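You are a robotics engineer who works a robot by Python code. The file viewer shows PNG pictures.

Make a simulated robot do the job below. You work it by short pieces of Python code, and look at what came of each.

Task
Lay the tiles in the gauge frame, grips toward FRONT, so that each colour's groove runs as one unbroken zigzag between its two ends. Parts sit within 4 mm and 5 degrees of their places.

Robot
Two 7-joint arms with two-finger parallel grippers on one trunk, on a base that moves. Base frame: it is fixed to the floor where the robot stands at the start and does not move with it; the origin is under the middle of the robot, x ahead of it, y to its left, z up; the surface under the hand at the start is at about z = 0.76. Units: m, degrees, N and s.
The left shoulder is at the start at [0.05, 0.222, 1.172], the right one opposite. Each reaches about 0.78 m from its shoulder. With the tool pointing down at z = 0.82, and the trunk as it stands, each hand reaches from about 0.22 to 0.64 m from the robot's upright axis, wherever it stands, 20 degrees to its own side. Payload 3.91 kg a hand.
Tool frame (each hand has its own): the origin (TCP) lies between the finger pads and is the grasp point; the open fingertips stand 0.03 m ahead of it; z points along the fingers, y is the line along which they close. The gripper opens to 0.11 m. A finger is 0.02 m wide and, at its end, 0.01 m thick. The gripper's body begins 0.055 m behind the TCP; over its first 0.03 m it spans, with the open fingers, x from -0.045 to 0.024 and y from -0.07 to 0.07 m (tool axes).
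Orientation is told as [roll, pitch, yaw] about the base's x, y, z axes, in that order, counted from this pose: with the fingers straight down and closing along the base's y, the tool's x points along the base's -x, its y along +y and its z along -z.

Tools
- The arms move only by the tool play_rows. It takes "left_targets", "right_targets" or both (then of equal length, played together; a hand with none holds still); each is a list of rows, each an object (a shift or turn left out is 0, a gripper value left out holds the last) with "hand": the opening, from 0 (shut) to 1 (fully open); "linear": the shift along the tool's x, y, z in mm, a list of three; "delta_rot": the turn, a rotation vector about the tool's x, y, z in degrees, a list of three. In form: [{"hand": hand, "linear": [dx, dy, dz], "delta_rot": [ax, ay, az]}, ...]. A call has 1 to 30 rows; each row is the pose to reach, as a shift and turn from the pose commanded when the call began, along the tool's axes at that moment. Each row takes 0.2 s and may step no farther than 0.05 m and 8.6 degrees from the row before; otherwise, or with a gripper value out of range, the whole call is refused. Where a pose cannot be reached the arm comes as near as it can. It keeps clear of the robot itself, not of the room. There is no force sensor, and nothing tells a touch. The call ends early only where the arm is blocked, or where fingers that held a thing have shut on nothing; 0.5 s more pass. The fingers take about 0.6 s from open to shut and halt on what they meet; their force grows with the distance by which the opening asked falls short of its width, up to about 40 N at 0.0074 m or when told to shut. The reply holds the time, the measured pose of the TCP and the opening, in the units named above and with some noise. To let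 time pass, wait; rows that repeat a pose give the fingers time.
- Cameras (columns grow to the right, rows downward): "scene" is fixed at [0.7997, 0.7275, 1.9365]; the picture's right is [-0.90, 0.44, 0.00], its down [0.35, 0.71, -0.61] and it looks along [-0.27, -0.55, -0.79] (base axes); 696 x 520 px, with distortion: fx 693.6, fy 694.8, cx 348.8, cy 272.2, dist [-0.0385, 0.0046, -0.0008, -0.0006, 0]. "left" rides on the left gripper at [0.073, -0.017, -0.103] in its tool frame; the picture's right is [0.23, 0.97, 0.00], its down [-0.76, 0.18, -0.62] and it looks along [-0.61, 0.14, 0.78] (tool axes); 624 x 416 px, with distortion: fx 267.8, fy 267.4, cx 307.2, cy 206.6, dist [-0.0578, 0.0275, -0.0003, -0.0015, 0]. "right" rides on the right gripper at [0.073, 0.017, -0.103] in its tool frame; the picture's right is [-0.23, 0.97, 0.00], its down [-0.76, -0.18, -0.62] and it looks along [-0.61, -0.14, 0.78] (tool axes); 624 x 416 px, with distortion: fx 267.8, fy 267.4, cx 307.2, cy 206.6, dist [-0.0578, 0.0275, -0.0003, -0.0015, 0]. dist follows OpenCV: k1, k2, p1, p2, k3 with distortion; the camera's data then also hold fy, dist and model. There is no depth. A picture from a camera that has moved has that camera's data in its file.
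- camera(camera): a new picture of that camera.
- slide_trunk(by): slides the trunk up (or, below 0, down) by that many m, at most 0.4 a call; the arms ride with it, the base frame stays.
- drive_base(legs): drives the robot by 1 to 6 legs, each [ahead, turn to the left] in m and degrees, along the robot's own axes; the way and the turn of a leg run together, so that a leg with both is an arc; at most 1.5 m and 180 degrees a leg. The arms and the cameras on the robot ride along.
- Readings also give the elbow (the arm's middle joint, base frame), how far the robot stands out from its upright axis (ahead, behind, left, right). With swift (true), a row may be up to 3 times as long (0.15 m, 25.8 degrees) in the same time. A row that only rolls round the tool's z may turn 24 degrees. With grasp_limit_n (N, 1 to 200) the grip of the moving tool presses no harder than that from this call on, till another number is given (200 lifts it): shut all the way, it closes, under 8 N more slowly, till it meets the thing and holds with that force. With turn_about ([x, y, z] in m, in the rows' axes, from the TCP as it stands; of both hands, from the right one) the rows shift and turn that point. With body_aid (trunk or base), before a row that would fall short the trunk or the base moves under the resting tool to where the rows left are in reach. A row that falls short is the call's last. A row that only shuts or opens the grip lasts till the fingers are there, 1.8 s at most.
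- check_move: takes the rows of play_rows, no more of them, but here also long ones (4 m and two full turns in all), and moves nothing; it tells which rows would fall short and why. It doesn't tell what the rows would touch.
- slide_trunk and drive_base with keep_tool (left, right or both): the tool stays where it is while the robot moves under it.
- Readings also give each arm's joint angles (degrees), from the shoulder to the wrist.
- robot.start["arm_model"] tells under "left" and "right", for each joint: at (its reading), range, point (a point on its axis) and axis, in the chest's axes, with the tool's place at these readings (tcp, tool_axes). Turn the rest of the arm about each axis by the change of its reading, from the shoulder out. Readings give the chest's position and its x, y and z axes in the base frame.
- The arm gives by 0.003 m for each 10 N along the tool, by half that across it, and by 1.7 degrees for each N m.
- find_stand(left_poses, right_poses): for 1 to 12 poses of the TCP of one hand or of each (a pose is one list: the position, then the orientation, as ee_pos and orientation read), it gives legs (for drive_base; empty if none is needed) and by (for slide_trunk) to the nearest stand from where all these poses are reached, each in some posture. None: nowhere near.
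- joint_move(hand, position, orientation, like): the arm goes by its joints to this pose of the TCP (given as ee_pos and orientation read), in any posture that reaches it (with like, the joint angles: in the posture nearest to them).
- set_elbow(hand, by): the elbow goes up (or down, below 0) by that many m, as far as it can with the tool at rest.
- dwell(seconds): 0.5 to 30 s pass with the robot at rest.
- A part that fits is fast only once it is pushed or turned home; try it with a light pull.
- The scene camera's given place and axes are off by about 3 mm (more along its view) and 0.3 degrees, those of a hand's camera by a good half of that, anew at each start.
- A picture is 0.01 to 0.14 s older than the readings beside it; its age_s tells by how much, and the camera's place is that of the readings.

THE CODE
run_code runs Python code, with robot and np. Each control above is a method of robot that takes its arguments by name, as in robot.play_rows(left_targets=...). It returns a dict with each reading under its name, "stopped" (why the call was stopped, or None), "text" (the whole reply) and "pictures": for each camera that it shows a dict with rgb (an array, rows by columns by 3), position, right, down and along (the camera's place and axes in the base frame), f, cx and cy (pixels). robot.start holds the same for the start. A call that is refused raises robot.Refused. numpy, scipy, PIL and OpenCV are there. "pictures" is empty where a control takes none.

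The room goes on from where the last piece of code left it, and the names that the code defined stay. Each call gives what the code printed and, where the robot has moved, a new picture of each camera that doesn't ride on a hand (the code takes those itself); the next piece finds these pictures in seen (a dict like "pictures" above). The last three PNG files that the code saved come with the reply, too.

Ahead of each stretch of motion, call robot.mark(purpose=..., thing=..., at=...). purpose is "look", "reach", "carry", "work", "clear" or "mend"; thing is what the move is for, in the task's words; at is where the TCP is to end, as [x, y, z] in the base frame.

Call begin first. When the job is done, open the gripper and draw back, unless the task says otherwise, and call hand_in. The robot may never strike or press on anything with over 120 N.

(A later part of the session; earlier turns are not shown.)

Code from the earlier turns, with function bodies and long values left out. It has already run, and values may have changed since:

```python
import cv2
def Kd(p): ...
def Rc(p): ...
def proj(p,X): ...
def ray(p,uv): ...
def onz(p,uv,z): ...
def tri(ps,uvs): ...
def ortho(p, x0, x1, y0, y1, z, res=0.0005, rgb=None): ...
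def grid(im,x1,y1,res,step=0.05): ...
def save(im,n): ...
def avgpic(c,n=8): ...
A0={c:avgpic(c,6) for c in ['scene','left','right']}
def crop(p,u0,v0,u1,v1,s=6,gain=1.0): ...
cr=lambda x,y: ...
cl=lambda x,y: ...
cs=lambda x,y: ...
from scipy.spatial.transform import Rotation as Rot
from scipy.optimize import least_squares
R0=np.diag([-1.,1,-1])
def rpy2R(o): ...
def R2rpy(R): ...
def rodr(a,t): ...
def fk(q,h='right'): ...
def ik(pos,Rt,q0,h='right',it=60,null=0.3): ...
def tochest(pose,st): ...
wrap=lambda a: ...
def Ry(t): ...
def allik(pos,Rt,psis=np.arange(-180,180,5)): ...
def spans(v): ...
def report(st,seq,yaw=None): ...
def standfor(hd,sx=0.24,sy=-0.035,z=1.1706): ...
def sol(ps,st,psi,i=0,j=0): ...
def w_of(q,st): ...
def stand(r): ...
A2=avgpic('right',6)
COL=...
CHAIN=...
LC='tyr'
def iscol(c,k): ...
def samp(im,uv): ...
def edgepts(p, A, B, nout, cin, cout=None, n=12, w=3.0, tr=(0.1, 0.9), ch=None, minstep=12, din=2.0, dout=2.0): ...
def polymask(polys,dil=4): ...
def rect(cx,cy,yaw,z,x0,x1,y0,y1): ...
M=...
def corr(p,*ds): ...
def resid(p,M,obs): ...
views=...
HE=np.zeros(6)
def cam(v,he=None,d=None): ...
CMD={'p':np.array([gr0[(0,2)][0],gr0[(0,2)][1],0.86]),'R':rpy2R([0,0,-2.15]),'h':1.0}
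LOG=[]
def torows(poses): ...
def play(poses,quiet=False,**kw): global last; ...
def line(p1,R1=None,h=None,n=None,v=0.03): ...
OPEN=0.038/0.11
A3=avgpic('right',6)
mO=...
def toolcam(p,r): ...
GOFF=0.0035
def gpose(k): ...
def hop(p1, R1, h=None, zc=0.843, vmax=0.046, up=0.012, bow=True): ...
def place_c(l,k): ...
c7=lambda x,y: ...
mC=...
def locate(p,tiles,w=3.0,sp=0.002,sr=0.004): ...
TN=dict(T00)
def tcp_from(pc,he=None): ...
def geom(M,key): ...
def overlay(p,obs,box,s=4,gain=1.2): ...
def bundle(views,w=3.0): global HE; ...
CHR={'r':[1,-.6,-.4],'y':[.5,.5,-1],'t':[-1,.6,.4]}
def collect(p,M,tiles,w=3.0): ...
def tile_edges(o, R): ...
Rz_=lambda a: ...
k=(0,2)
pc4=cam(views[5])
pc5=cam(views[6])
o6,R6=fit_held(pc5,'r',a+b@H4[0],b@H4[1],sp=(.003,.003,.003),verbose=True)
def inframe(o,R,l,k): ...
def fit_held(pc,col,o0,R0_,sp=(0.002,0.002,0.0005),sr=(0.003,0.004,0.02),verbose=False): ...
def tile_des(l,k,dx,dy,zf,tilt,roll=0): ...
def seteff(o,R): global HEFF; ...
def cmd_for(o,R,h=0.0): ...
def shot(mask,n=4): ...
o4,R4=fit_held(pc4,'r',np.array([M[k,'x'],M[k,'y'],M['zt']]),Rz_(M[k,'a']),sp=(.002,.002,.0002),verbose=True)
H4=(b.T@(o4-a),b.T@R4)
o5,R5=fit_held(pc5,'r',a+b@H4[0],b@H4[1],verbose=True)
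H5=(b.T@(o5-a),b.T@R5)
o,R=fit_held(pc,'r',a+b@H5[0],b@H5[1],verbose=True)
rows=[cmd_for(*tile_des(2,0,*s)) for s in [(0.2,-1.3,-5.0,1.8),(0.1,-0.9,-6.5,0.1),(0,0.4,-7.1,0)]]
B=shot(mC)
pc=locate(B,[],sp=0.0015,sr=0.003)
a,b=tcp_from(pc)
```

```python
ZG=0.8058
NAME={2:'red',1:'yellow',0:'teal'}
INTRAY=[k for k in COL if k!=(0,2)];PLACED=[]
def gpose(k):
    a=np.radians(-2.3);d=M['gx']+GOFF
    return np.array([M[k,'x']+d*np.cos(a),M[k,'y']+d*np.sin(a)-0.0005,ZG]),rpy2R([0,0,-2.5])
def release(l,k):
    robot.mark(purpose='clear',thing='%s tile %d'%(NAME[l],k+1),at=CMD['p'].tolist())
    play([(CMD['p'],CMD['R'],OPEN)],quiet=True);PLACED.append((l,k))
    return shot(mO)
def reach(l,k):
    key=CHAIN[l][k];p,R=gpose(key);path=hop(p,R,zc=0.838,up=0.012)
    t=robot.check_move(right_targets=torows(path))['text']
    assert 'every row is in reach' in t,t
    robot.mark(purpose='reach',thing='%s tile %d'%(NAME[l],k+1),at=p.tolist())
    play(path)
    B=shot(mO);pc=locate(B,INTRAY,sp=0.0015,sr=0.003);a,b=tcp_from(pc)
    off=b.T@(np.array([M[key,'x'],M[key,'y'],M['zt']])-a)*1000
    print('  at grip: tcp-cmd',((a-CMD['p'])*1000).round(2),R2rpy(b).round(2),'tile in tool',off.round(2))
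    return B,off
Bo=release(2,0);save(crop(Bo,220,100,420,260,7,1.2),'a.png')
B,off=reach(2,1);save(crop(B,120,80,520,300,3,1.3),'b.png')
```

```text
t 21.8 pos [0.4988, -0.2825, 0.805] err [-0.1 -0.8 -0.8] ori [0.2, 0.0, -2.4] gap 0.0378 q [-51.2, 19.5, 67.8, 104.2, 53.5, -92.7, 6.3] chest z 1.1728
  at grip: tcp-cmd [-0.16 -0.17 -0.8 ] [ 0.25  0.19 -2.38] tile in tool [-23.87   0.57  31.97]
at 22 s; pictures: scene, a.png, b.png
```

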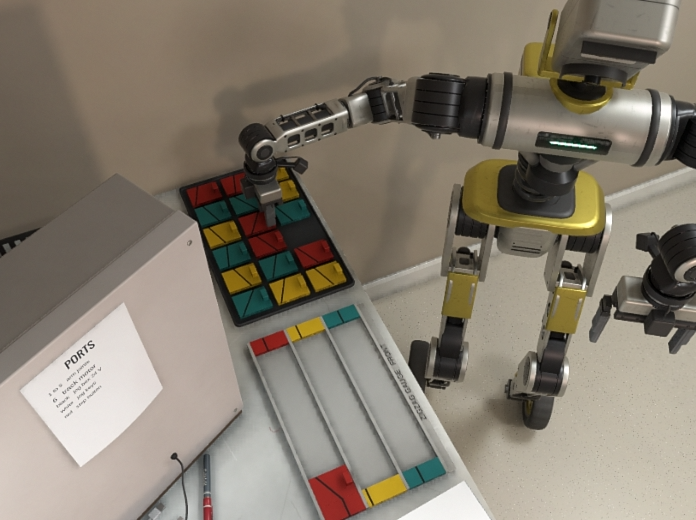

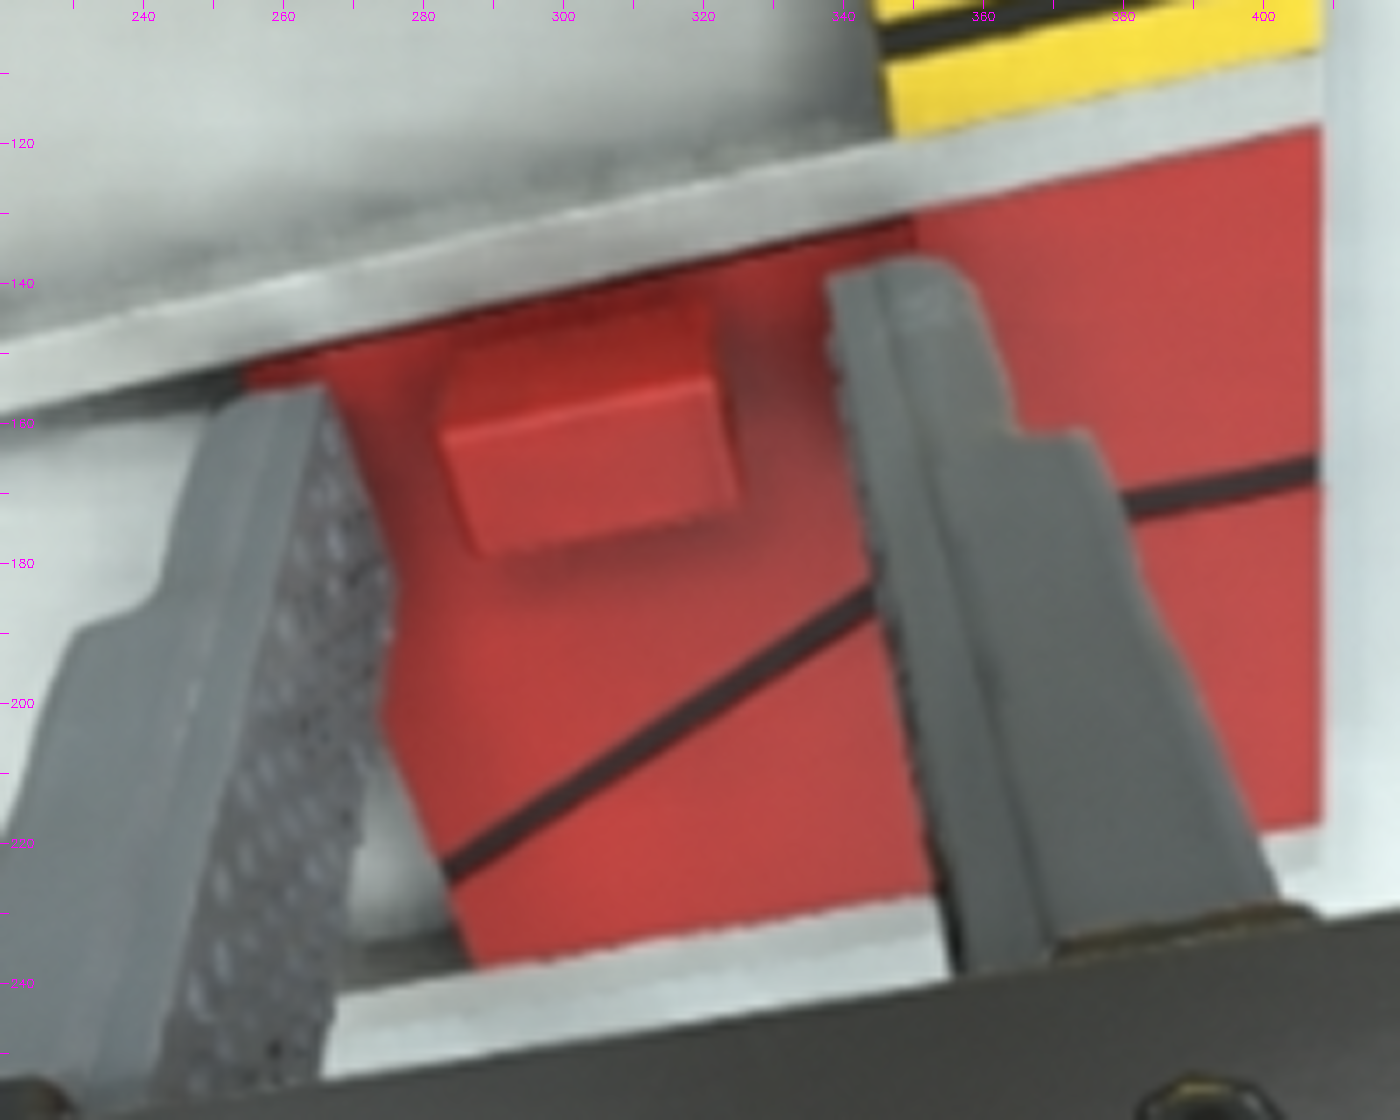

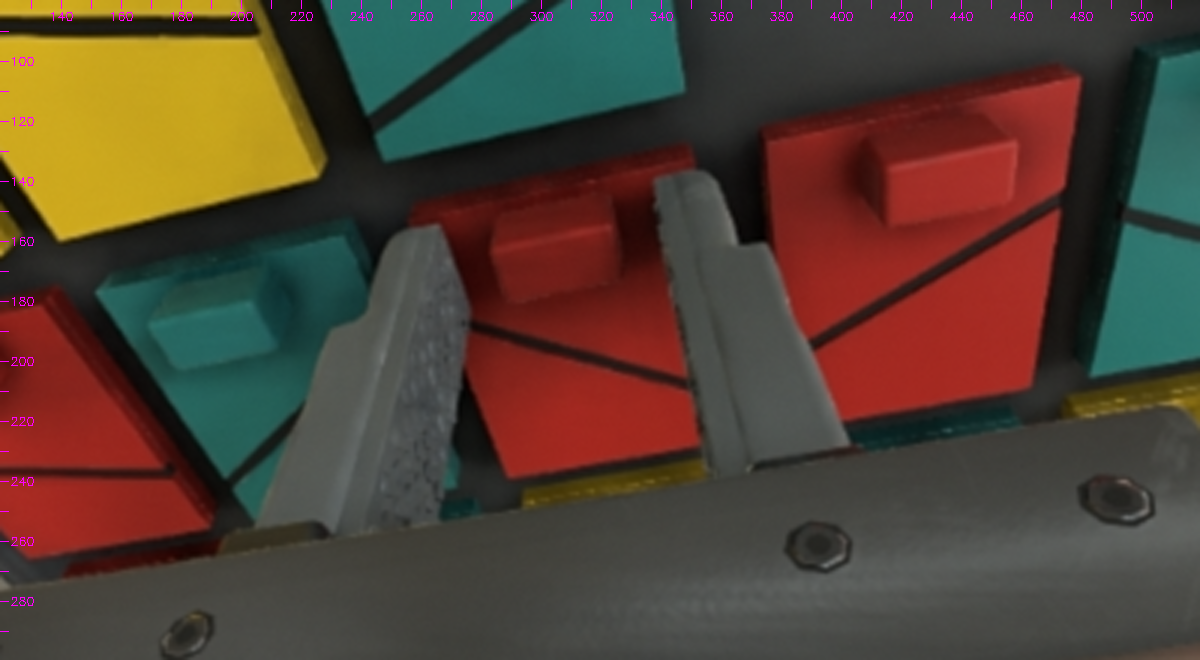

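```python
mH=mC|polymask([[(254,146),(349,126),(356,165),(332,236),(287,243),(254,156)]],3)
_collect3=collect
def collect(p,M,tiles,w=3.0):
    out=[]
    cnt={l:sum(1 for q in PLACED if q[0]==l) for l in range(3)}
    for key,e,t,m,nr,sg,b in _collect3(p,M,tiles,w):
        if key[0]=='rail':
            l=key[1]-1 if e=='n' else key[1]
            if 0<=l<3 and cnt[l] and (e=='n' or l==1):
                ok=t<1-cnt[l]/6-0.02;t,m,nr=t[ok],m[ok],nr[ok]
        if key[0]=='end':
            l,sd=key[1]
            if (sd==1 and e=='r' and cnt[l]>0) or (sd==-1 and e=='l' and cnt[l]==6): continue
        if len(t)>=2: out.append((key,e,t,m,nr,sg,b))
    return out
HOV=(-1.2,-3.5,4.5,3.5)
def grasp_carry(l,k,hov=HOV):
    global HH,HEFF
    key=CHAIN[l][k]
    r=play([(CMD['p'],CMD['R'],0.0)],quiet=True);assert 0.018<r['right_finger_gap']<0.023,r['text']
    INTRAY.remove(key)
    B=shot(mC);pc=locate(B,INTRAY,sp=0.001,sr=0.002)
    o,R=fit_held(pc,COL[key],np.array([M[key,'x'],M[key,'y'],M['zt']]),Rz_(M[key,'a']),sp=(.002,.002,.0003),verbose=True)
    a,b=tcp_from(pc);HH=(b.T@(o-a),b.T@R);HEFF=HH
    print('  in hand',(HH[0]*1000).round(2),Rot.from_matrix(R0@HH[1]).as_rotvec(degrees=True).round(2))
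    p,R,_=cmd_for(*tile_des(l,k,*hov));path=hop(p,R,zc=0.845)
    t=robot.check_move(right_targets=torows(path))['text']
    assert 'every row is in reach' in t,t
    robot.mark(purpose='carry',thing='%s tile %d'%(NAME[l],k+1),at=cmd_for(*tile_des(l,k,0,0,-7,0))[0].tolist())
    play(path)
def prev_edge(pc,l,k,x1=0.02):
    # y of the right edge of what lies left of place k, from that place's nominal left edge (mm)
    c,e1,e2=place_c(l,k);e1=np.r_[e1,0];e2=np.r_[e2,0];o=np.r_[c,M['fz']]+e2*M['W']/2
    A=o+e1*(-M['L']/2+0.002);Bp=o+e1*(-M['L']/2+x1)
    t,m,nr=edgepts(dict(pc,mask=mC),A,Bp,-e2,LC[l],None,n=10,w=2.5,ch=CHR[LC[l]])
    if len(t)<3: return None
    y=(onz(pc,m,M['fz'])-o)@e2*1000
    return float(np.median(y)),float(y.std()),len(y)
def measure(l,k,refit=True):
    global HH,LASTB,LASTPC
    B=shot(mH);pc=locate(B,INTRAY,sp=0.0012,sr=0.0025);a,b=tcp_from(pc);o,R=a+b@HH[0],b@HH[1]
    if refit:
        o,R=fit_held(dict(pc,mask=mC),LC[l],o,R,sp=(.002,.002,.0004),verbose=True);HH=(b.T@(o-a),b.T@R)
    c,e1,e2=place_c(l,k);F=Rz_(M['fa'])
    cn=F.T@(o+R@np.array([M['L']/2,M['W']/2,-M['tt']])-np.r_[c,M['fz']])*1000-[M['L']*500,M['W']*500,0]
    ang=Rot.from_matrix(F.T@R).as_rotvec(degrees=True)
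    print('  tcp-cmd',((a-CMD['p'])*1000).round(2),'far-left bottom corner',cn.round(2),'centre',inframe(o,R,l,k)[0].round(2),'angles',ang.round(2))
    LASTB,LASTPC=B,pc
    return o,R,cn,ang
grasp_carry(2,1)
o,R,cn,ang=measure(2,1);print(prev_edge(LASTPC,2,1))
save(overlay(LASTPC,collect(LASTPC,M,INTRAY,2.0),(0,0,624,290),2),'a.png')
save(crop(LASTB,220,100,420,260,6,1.2),'b.png')
```

```text
held [ 0.12 -0.31  0.01] [-0.01  0.05  0.63] bias 0.02 [('nb', 20, 0.01, 0.11), ('f', 12, -0.04, 0.06), ('l', 8, 0.05, 0.13), ('r', 5, 0.08, 0.06)]
  in hand [-23.94   0.26  31.78] [-0.25 -0.11  0.56]
t 26.4 pos [0.6051, 0.2776, 0.8213] err [-0.4  0.  -0.8] ori [0.2, 3.4, -2.7] gap 0.0208 q [44.3, 28.8, -27.0, 61.8, 42.1, -97.8, 64.2] chest z 1.1725
  held [-0.36  0.05 -0.1 ] [ 0.   -0.05 -0.04] bias -0.15 [('nb', 20, 0.02, 0.09), ('f', 12, 0.02, 0.06), ('l', 8, -0.08, 0.09), ('r', 5, -0.15, 0.11)]
  tcp-cmd [-0.9  -0.19 -0.82] far-left bottom corner [-2.33 -3.69  3.77] centre [-1.9  -3.66 12.78] angles [ 0.06  3.33 -0.07]
(0.23376662085179953, 0.01551248051069188, 10)
at 26 s; pictures: scene, a.png, b.png
```

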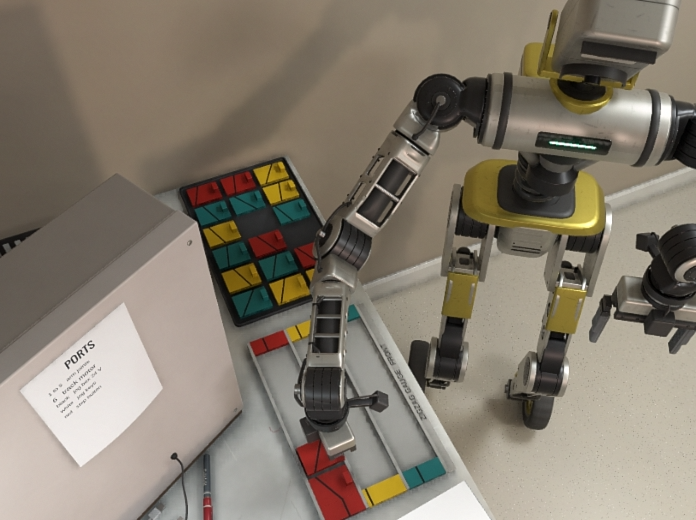

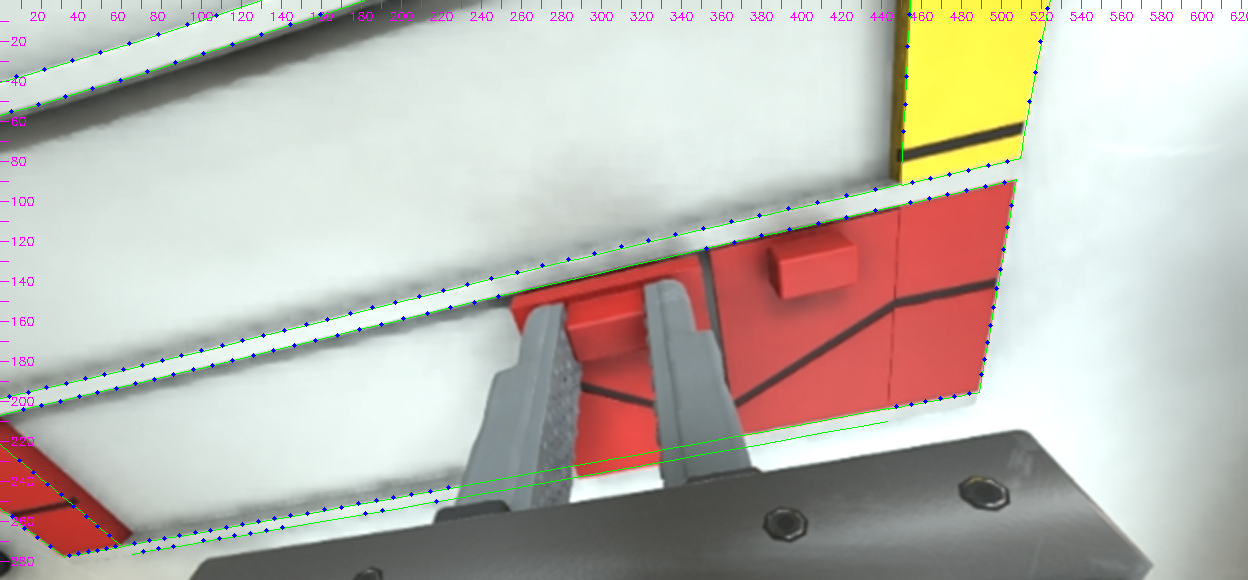

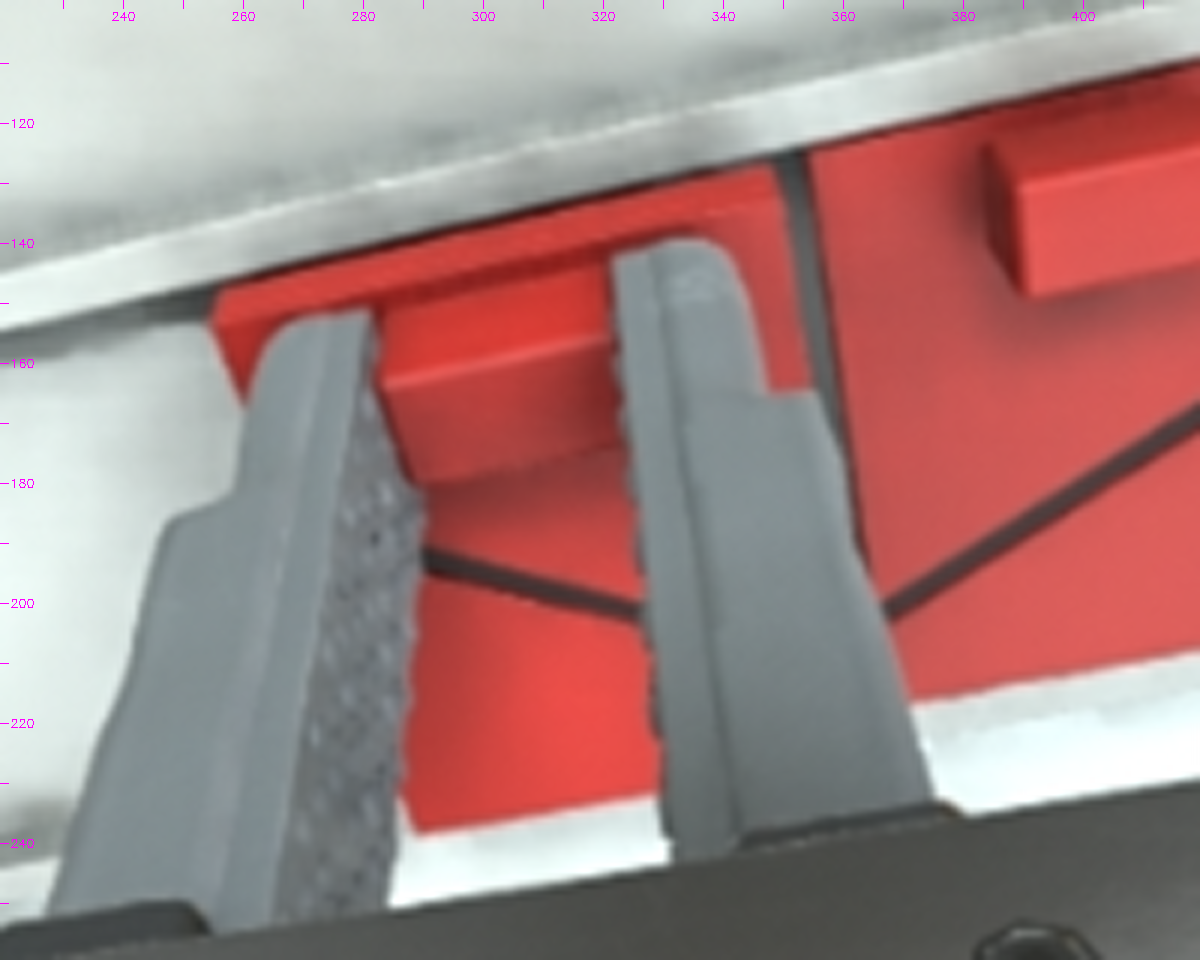

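```python
def near_gap(o,R,l,k):
    c,e1,e2=place_c(l,k);F=Rz_(M['fa'])
    return [(F.T@(o+R@np.array([-M['L']/2,s*M['W']/2,-M['tt']])-np.r_[c,M['fz']])*1000+[M['lw']*500,0,0])[[0,2]].round(2).tolist() for s in (1,-1)]
def insert(l,k,o,R,pe):
    seteff(o,R)
    play([cmd_for(*tile_des(l,k,*s)) for s in [(-1.8,pe-2.8,1.2,3.5),(-1.4,pe-2.0,-2.2,3.5),(0.3,pe-1.6,-2.9,3.5)]],quiet=True)
    o,R,cn,ang=measure(l,k);g=near_gap(o,R,l,k);print('  near gap, height',g)
    assert cn[2]<-1.2 and min(g[0][0],g[1][0])>-0.2 and abs(ang[1]-3.5)<0.8,'not dipped in as planned'
    seteff(o,R);ex_=[] if min(g[0][0],g[1][0])>0.3 else [(0.3,pe-1.5,cn[2]-0.2,3.4)]
    play([cmd_for(*tile_des(l,k,*s)) for s in ex_+[(0.2,pe-1.3,-5.0,1.8),(0.0,pe-0.9,-6.7,0.1),(-0.1,pe+0.4,-7.6,0)]])
    o,R,cn,ang=measure(l,k,refit=False)
    return inframe(o,R,l,k)[0],ang
c_,ang=insert(2,1,o,R,0.15)
save(crop(LASTB,220,100,420,260,6,1.2),'b.png')
```

```text
held [ 0.02 -0.37 -0.11] [ 0.   -0.15  0.1 ] bias -0.17 [('nb', 20, 0.05, 0.09), ('f', 13, 0.07, 0.06), ('l', 8, -0.13, 0.09), ('r', 5, -0.72, 0.12)]
  tcp-cmd [-1.15  0.6   0.32] far-left bottom corner [ 0.17 -1.03 -1.6 ] centre [ 0.62 -1.04  7.31] angles [0.08 3.2  0.  ]
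  near gap, height [[0.72, 2.33], [0.72, 2.25]]
t 28.3 pos [0.6067, 0.2807, 0.8082] err [ 0.8 -0.7  1.7] ori [0.1, 0.6, -2.7] gap 0.0208 q [43.6, 28.0, -28.4, 61.1, 39.6, -94.8, 64.9] chest z 1.1706
  tcp-cmd [-0.66 -0.3   1.18] far-left bottom corner [ 0.21 -0.43 -7.08] centre [ 0.24 -0.4   0.18] angles [-0.11  0.35 -0.03]
at 28 s; pictures: scene, b.png
```

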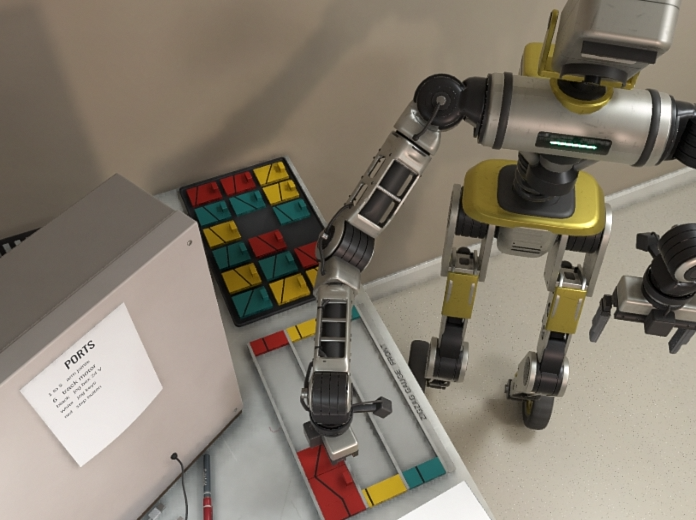

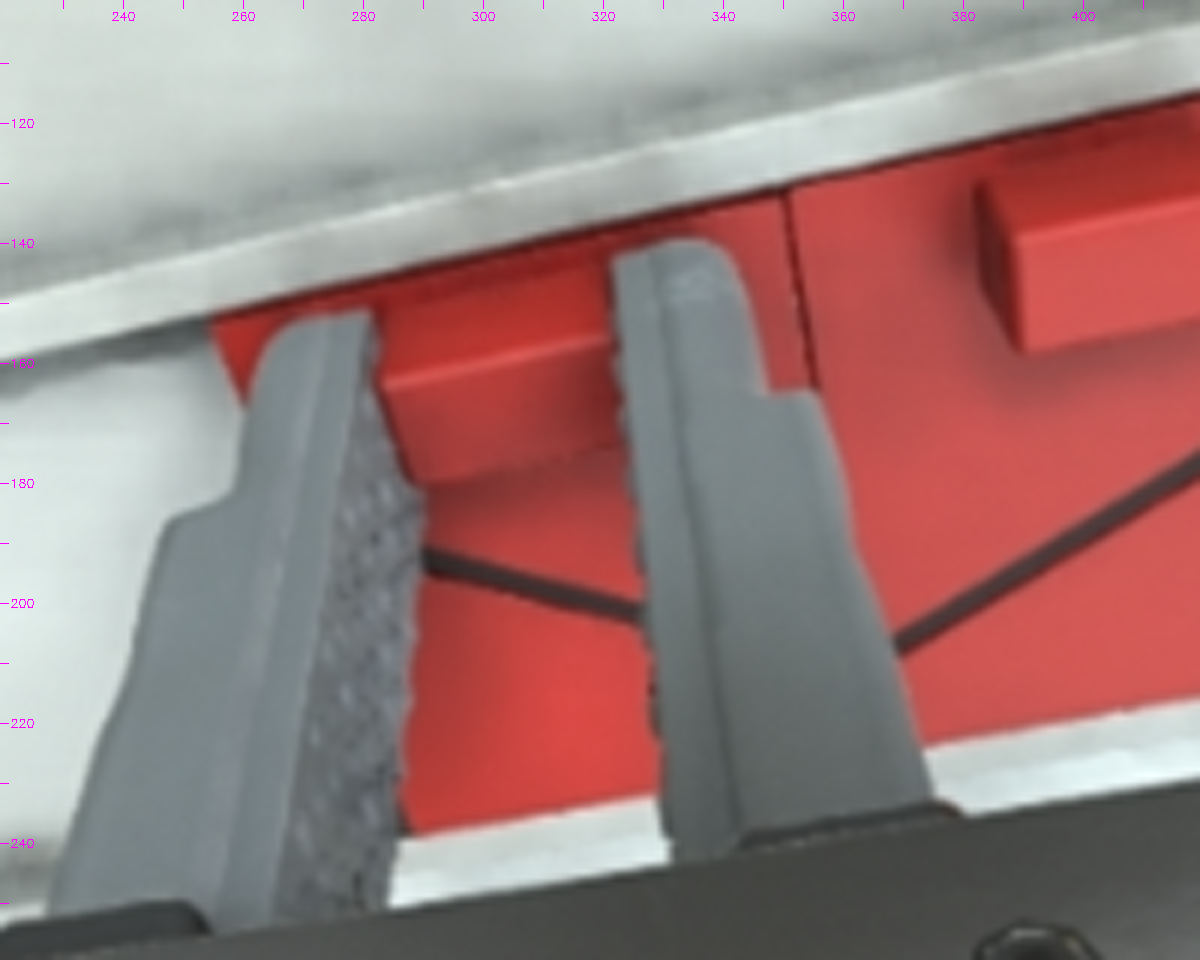

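```python
def insert(l,k,o,R,pe,snug):
    seteff(o,R)
    play([cmd_for(*tile_des(l,k,*s)) for s in [(-1.8,pe-2.8,1.2,3.5),(-1.4,pe-2.0,-2.3,3.5),(0.3,pe-1.6,-3.0,3.5)]],quiet=True)
    h0=HEFF
    o,R,cn,ang=measure(l,k,refit=False);g=near_gap(o,R,l,k);print('  near gap, height',g)
    assert cn[2]<-1.0 and min(g[0][0],g[1][0])>-0.4 and abs(ang[1]-3.5)<0.8,'not dipped in as planned'
    seteff(o,R);ex_=[] if min(g[0][0],g[1][0])>0.3 else [(0.4,pe-1.4,cn[2]-0.2,3.4)]
    play([cmd_for(*tile_des(l,k,*s)) for s in ex_+[(0.2,pe-1.0,-4.8,1.8),(0.0,snug+0.6,-6.1,0.1),(-0.1,snug+0.8,-7.3,0)]])
    o,R,cn,ang=measure(l,k,refit=False)
    return inframe(o,R,l,k)[0],ang
def fetch(l,k,hov=HOV):
    B,off=reach(l,k)
    assert abs(off[0]+23.7)<2.5 and abs(off[1])<2.5 and 30.5<off[2]<34.5,off
    grasp_carry(l,k,hov)
    o,R,cn,ang=measure(l,k);pe=prev_edge(LASTPC,l,k);print('  previous edge',pe)
    assert np.abs(cn-hov[:3]).max()<2.5 and abs(ang[2])<1 and pe is not None and abs(pe[0])<1.5
    return B,o,R,pe[0]
def lay(l,k):
    print(NAME[l],k+1)
    B,o,R,pe=fetch(l,k);B1=LASTB
    c_,ang=insert(l,k,o,R,pe,max(pe,0.12*k))
    save(np.vstack([np.hstack([crop(B,200,90,420,260,3,1.3),crop(LASTB,200,90,420,260,3,1.1)]),cv2.resize(crop(B1,0,0,624,290,2,1.0),(1320,613))]),'t%d%d.png'%(l,k))
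    assert abs(c_[2])<1.3 and np.abs(ang).max()<1.0,'not seated'
release(2,1);lay(2,2)
```

```text
red 3
t 32.6 pos [0.5017, -0.2152, 0.8064] err [ 0.3 -0.1  0.6] ori [0.0, 0.2, -2.7] gap 0.038 q [-50.5, 21.9, 59.3, 112.8, 51.9, -93.3, 20.3] chest z 1.171
  at grip: tcp-cmd [ 0.31  0.53 -0.58] [ 0.02  0.29 -2.7 ] tile in tool [-23.49   0.11  32.14]
  held [-0.03  0.21  0.01] [ 0.   -0.04 -0.72] bias 0.04 [('nb', 20, 0.01, 0.09), ('f', 13, 0.02, 0.06), ('l', 8, -0.01, 0.1), ('r', 5, -0.02, 0.08)]
  in hand [-23.99  -0.09  32.44] [-0.01 -0.3  -0.24]
t 36.7 pos [0.6038, 0.2253, 0.8229] err [0.2 1.7 0.1] ori [-0.1, 3.8, -2.1] gap 0.0208 q [35.8, 36.7, -23.7, 73.9, 46.6, -100.1, 64.9] chest z 1.1705
  held [-0.36 -0.06 -0.09] [ 0.   -0.1  -0.28] bias -0.12 [('nb', 20, 0.03, 0.12), ('f', 13, 0.05, 0.08), ('l', 8, -0.16, 0.14), ('r', 4, -0.26, 0.04)]
  tcp-cmd [ 0.35  0.42 -0.24] far-left bottom corner [-0.93 -3.49  4.32] centre [-0.68 -3.22 13.37] angles [-0.07  3.29 -0.43]
  previous edge (0.1819183105174648, 0.036108779924739126, 10)
  tcp-cmd [-0.46 -0.02 -0.43] far-left bottom corner [-0.66 -1.84 -3.38] centre [-0.12 -1.86  5.86] angles [0.05 3.73 0.02]
  near gap, height [[-0.07, 1.19], [-0.06, 1.14]]
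t 38.6 pos [0.6045, 0.2286, 0.8076] err [ 1.3  0.5 -0.5] ori [0.1, 0.1, -1.6] gap 0.0208 q [34.2, 36.2, -25.1, 75.1, 43.4, -96.8, 65.9] chest z 1.1705
  tcp-cmd [-0.57 -0.21  0.03] far-left bottom corner [-0.07  0.92 -6.52] centre [-0.11  0.92  0.28] angles [ 0.15 -0.22 -0.03]
at 39 s; pictures: scene, t22.png
```

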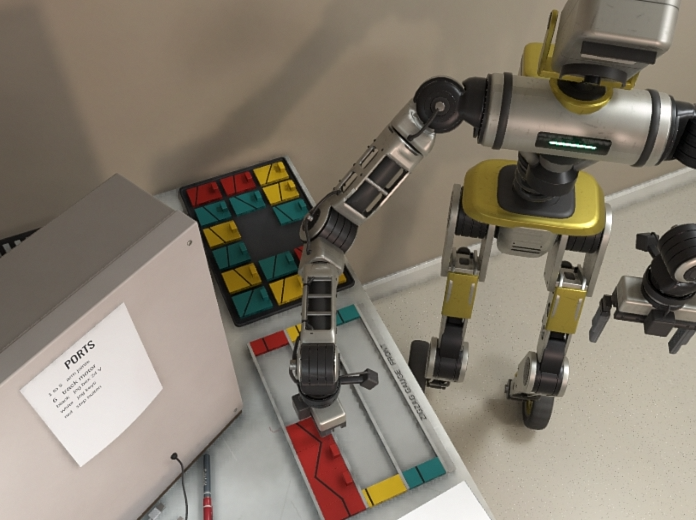

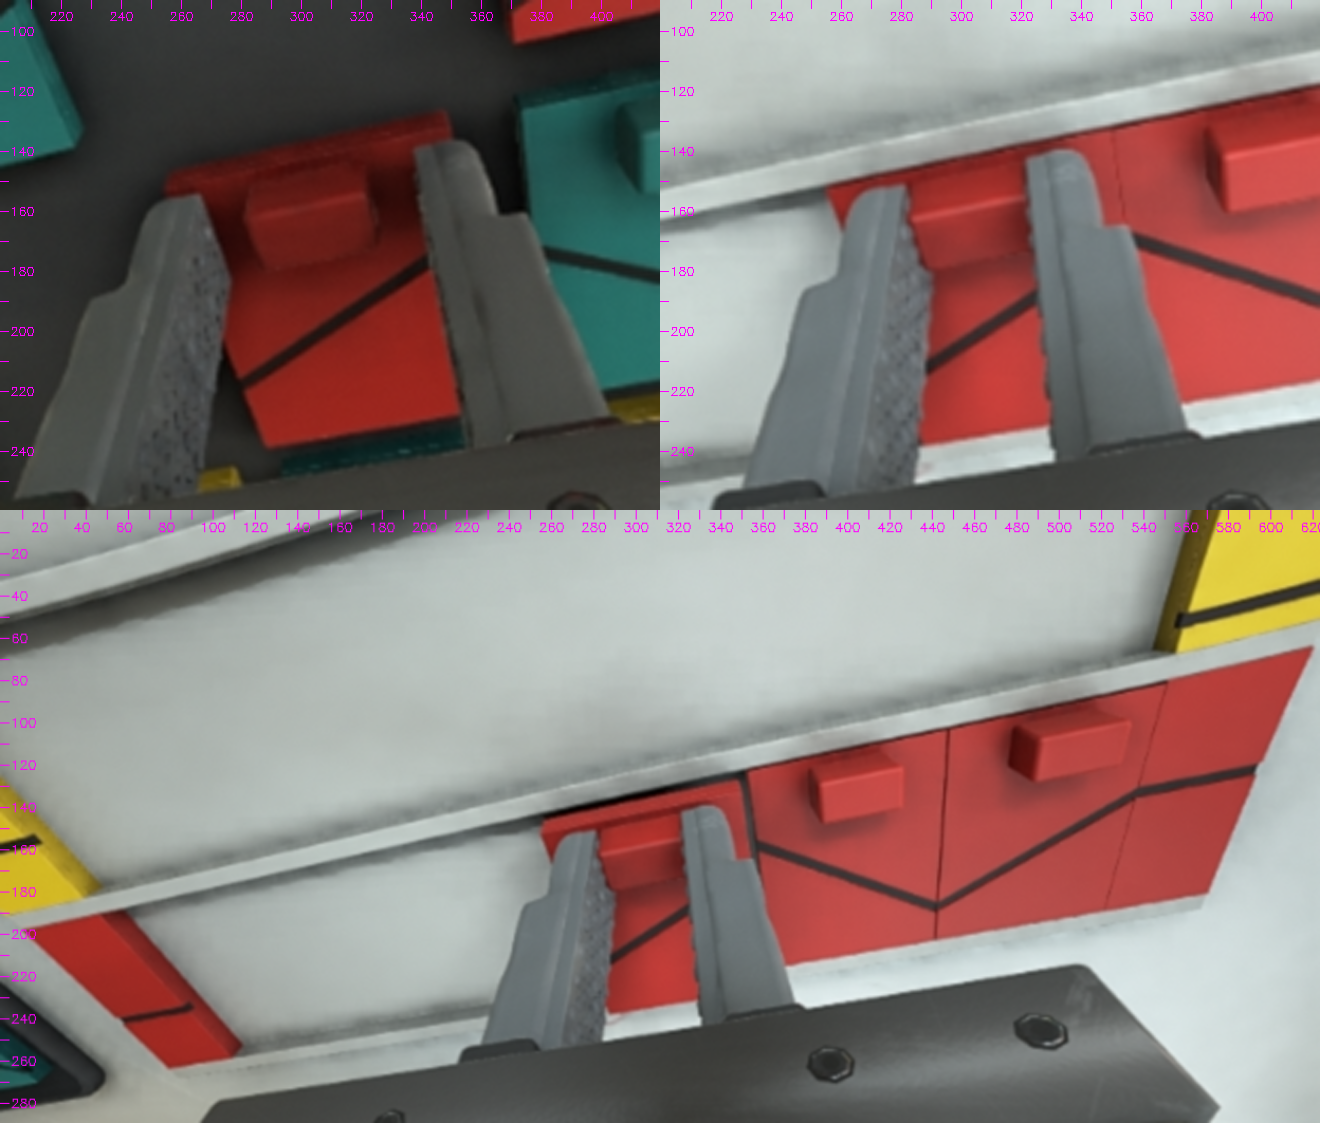

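```python
pc=cam(views[2])
print('floor line',onz(pc,[(425/2,0),(462/2,110/2)],0.0))
for z in (0.06,0.1): print('top of baseboard',z,onz(pc,[(397/2,0),(440/2,122/2)],z))
print('table corner',onz(pc,[(17/2,297/2),(240/2,520/2)],0.763),onz(cam(views[0]),[(318/2,100/2),(505/2,510/2)],0.763))
Sc=cam(views[7])
for z in (0.06,0.1): print('scene top',z,onz(Sc,[(230+400/3,855/3),(230+560/3,795/3)],z))
print(gpose((1,5))[0],gpose((0,5))[0],gpose((2,5))[0])
# gripper plate corners in the tool frame
TC=corr(TN,HE)
print(onz(TC,[(207/2,558/2),(1025/2,430/2)],-0.055))
v=ray(TC,[(108/2,692/2),(1152/2,565/2)]);print(TC['position']+v*((0.024-TC['position'][0])/v[:,0])[:,None])
Sn=avgpic('scene',3);save(crop(Sn,250,300,420,470,6),'a.png')
```

```text
floor line [[ 0.2745 -0.4553  0.    ]
 [ 0.42   -0.4646  0.    ]]
top of baseboard 0.06 [[ 0.2685 -0.4756  0.06  ]
 [ 0.4211 -0.487   0.06  ]]
top of baseboard 0.1 [[ 0.2718 -0.463   0.1   ]
 [ 0.4176 -0.4739  0.1   ]]
table corner [[ 0.3715 -0.4574  0.763 ]
 [ 0.5164 -0.4661  0.763 ]] [[ 0.3739 -0.4591  0.763 ]
 [ 0.6989 -0.475   0.763 ]]
scene top 0.06 [[ 0.1369 -0.4805  0.06  ]
 [-0.0659 -0.4753  0.06  ]]
scene top 0.1 [[ 0.151  -0.4547  0.1   ]
 [-0.0475 -0.4496  0.1   ]]
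[ 0.4938 -0.4144  0.8058] [ 0.4118 -0.4114  0.8058] [ 0.5757 -0.4176  0.8058]
[[ 0.0213 -0.0581 -0.055 ]
 [ 0.0209  0.0574 -0.055 ]]
[[ 0.024  -0.0545 -0.0762]
 [ 0.024   0.0551 -0.0763]]
at 39 s; pictures: a.png
```

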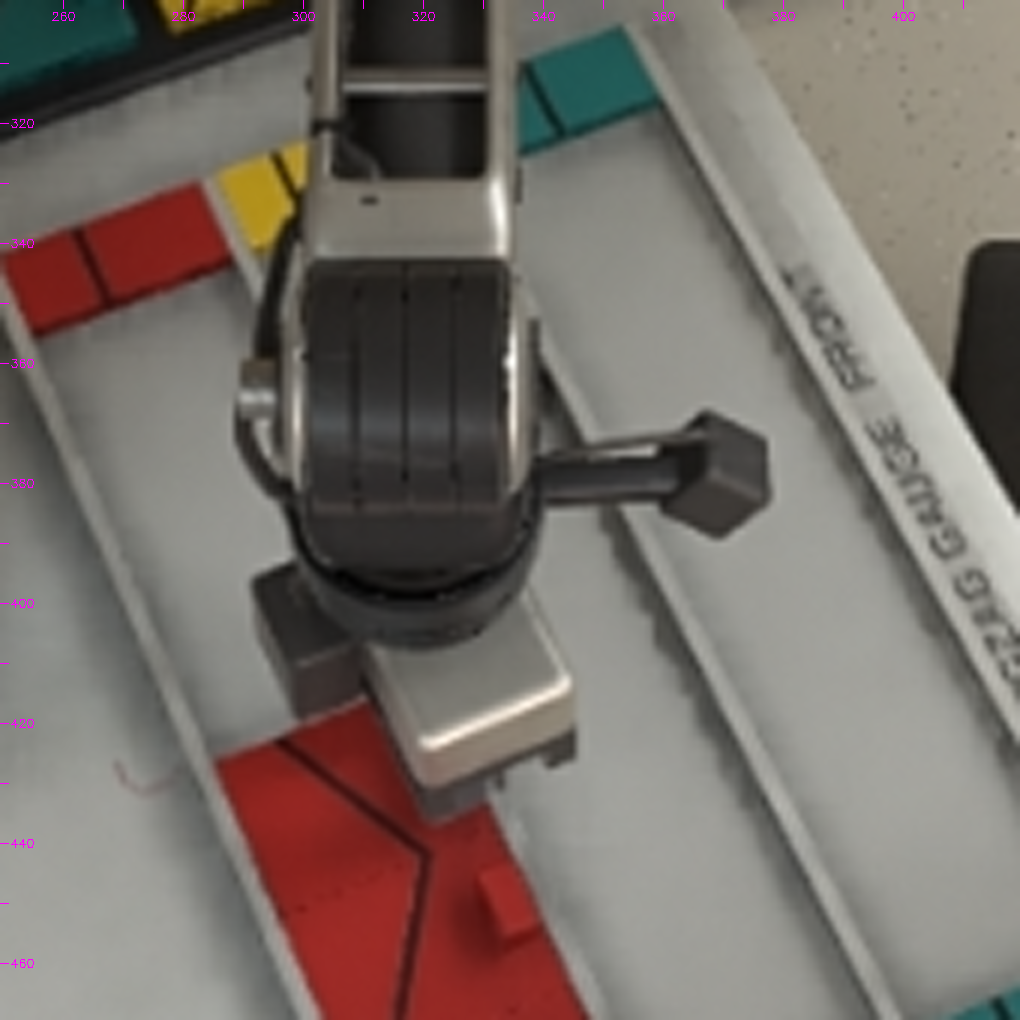

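```python
def stretch(im):
    im=im.astype(np.float32);lo,hi=np.percentile(im,[3,99]);return np.clip((im-lo)/(hi-lo)*255,0,255)
save(np.hstack([stretch(crop(A2,185,0,265,90,8)),stretch(crop(A3,180,0,260,90,8))]),'a.png')
save(np.vstack([stretch(crop(Sn,350,245,480,305,10)),stretch(crop(Sn,566,150,696,210,10))]),'b.png')
save(stretch(crop(A0['right'],140,0,300,130,8)),'c.png')
```

```text
at 39 s; pictures: a.png, b.png, c.png
```

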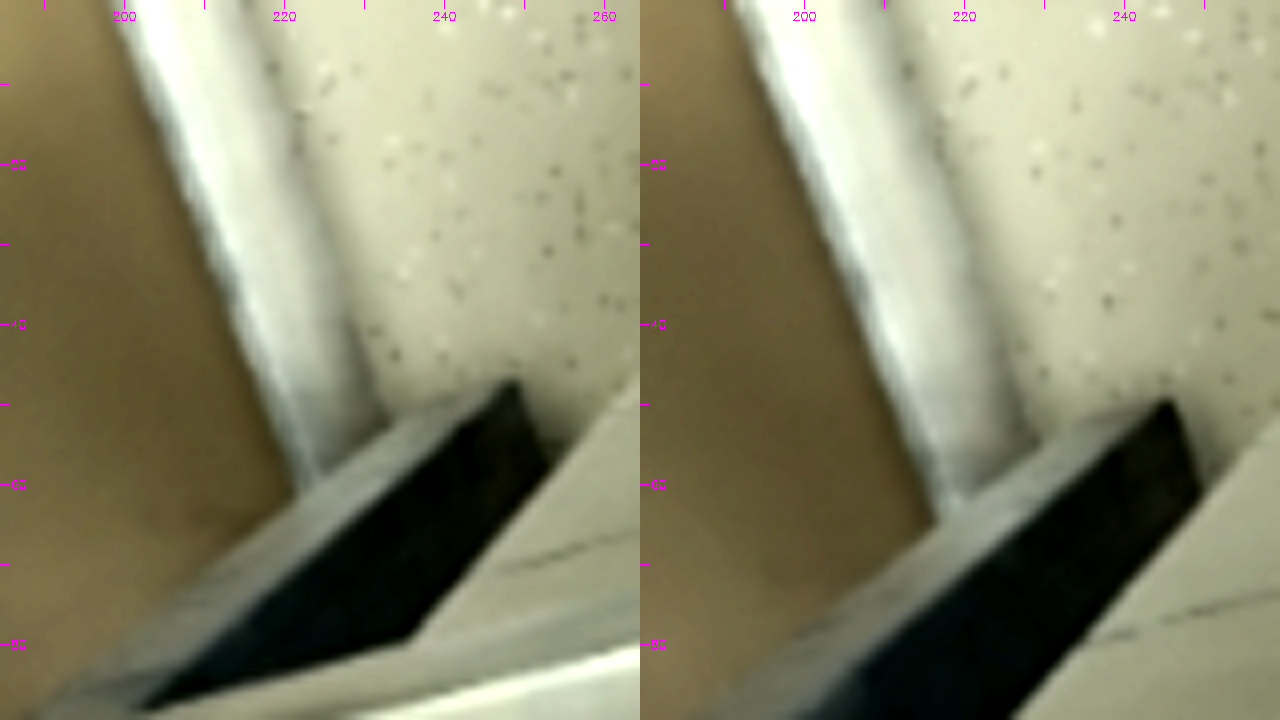

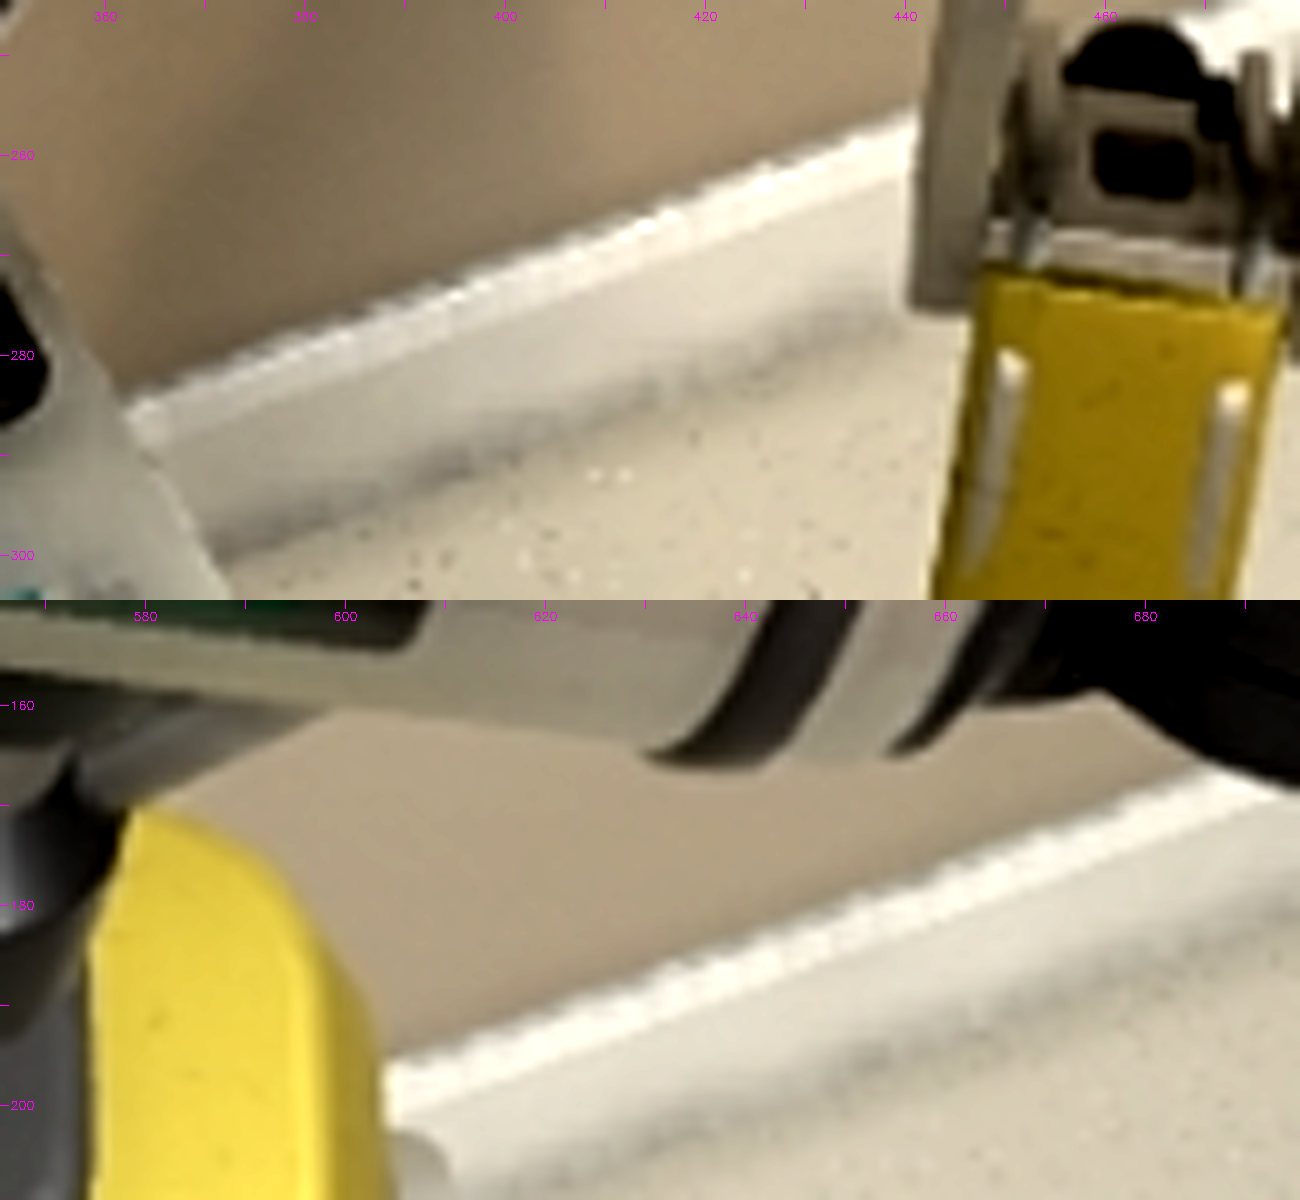

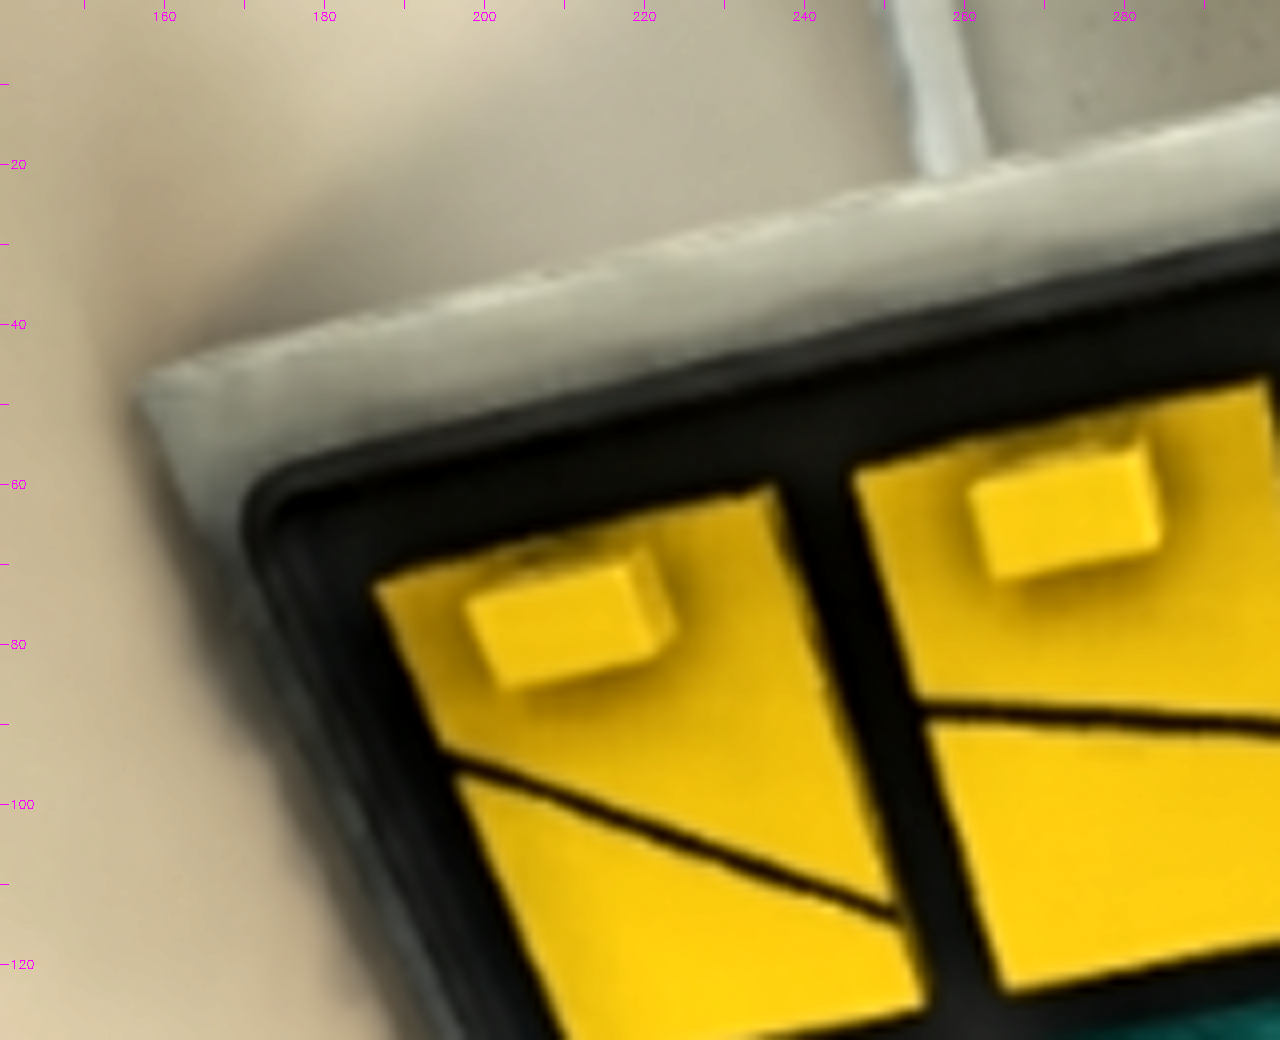

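```python
data=[(cam(views[2]),[(185+x/8-.5,y/8-.5) for x,y in [(108,0),(180,200),(297,492)]]),
(cam(views[4]),[(180+(x-640)/8-.5,y/8-.5) for x,y in [(732,0),(810,200),(935,520)]]),
(cam(views[0]),[(140+x/8-.5,y/8-.5) for x,y in [(876,0),(915,170)]]),
(Sc,[(350+x/10-.5,245+y/10-.5) for x,y in [(130,400),(500,260),(910,110)]]+[(566+x/10-.5,150+(y-600)/10-.5) for x,y in [(390,1062),(800,915),(1210,768)]])]
def f(x):
    o=[]
    for pc,uv in data:
        X=onz(pc,uv,x[2]);o+=list((X[:,1]-x[0]-x[1]*(X[:,0]-0.412))*1000)
    return np.array(o)
s=least_squares(f,[-0.476,-0.04,0.08]);print(s.x,np.degrees(s.x[1]),f(s.x).round(1))
for k in [(0,5),(1,5),(2,5)]:
    p=gpose(k)[0];print(k,(p[1]-s.x[0]-s.x[1]*(p[0]-0.412))*1000)
print([ (l[1]['stands out'],l[1]['right_ee_pos'],l[1]['right_finger_gap']) for l in LOG[:3]])
```

```text
[-0.4688 -0.0372  0.1008] -2.1326255566135277 [-0.  -1.7 -0.1  0.3 -0.1 -0.7  1.8 -0.2  1.9 -0.2 -0.6 -1.2 -0.1  1. ]
(0, 5) 57.40611231273154
(1, 5) 57.416023105567774
(2, 5) 57.30140088667332
[([0.43, 0.293, 0.452, 0.512], [0.4145, -0.2123, 0.8041], 0.0375), ([0.43, 0.293, 0.452, 0.515], [0.4203, -0.2129, 0.804], 0.0205), ([0.635, 0.293, 0.452, 0.383], [0.6077, 0.3324, 0.8211], 0.0205)]
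at 39 s; pictures: none, as the robot has not moved
```

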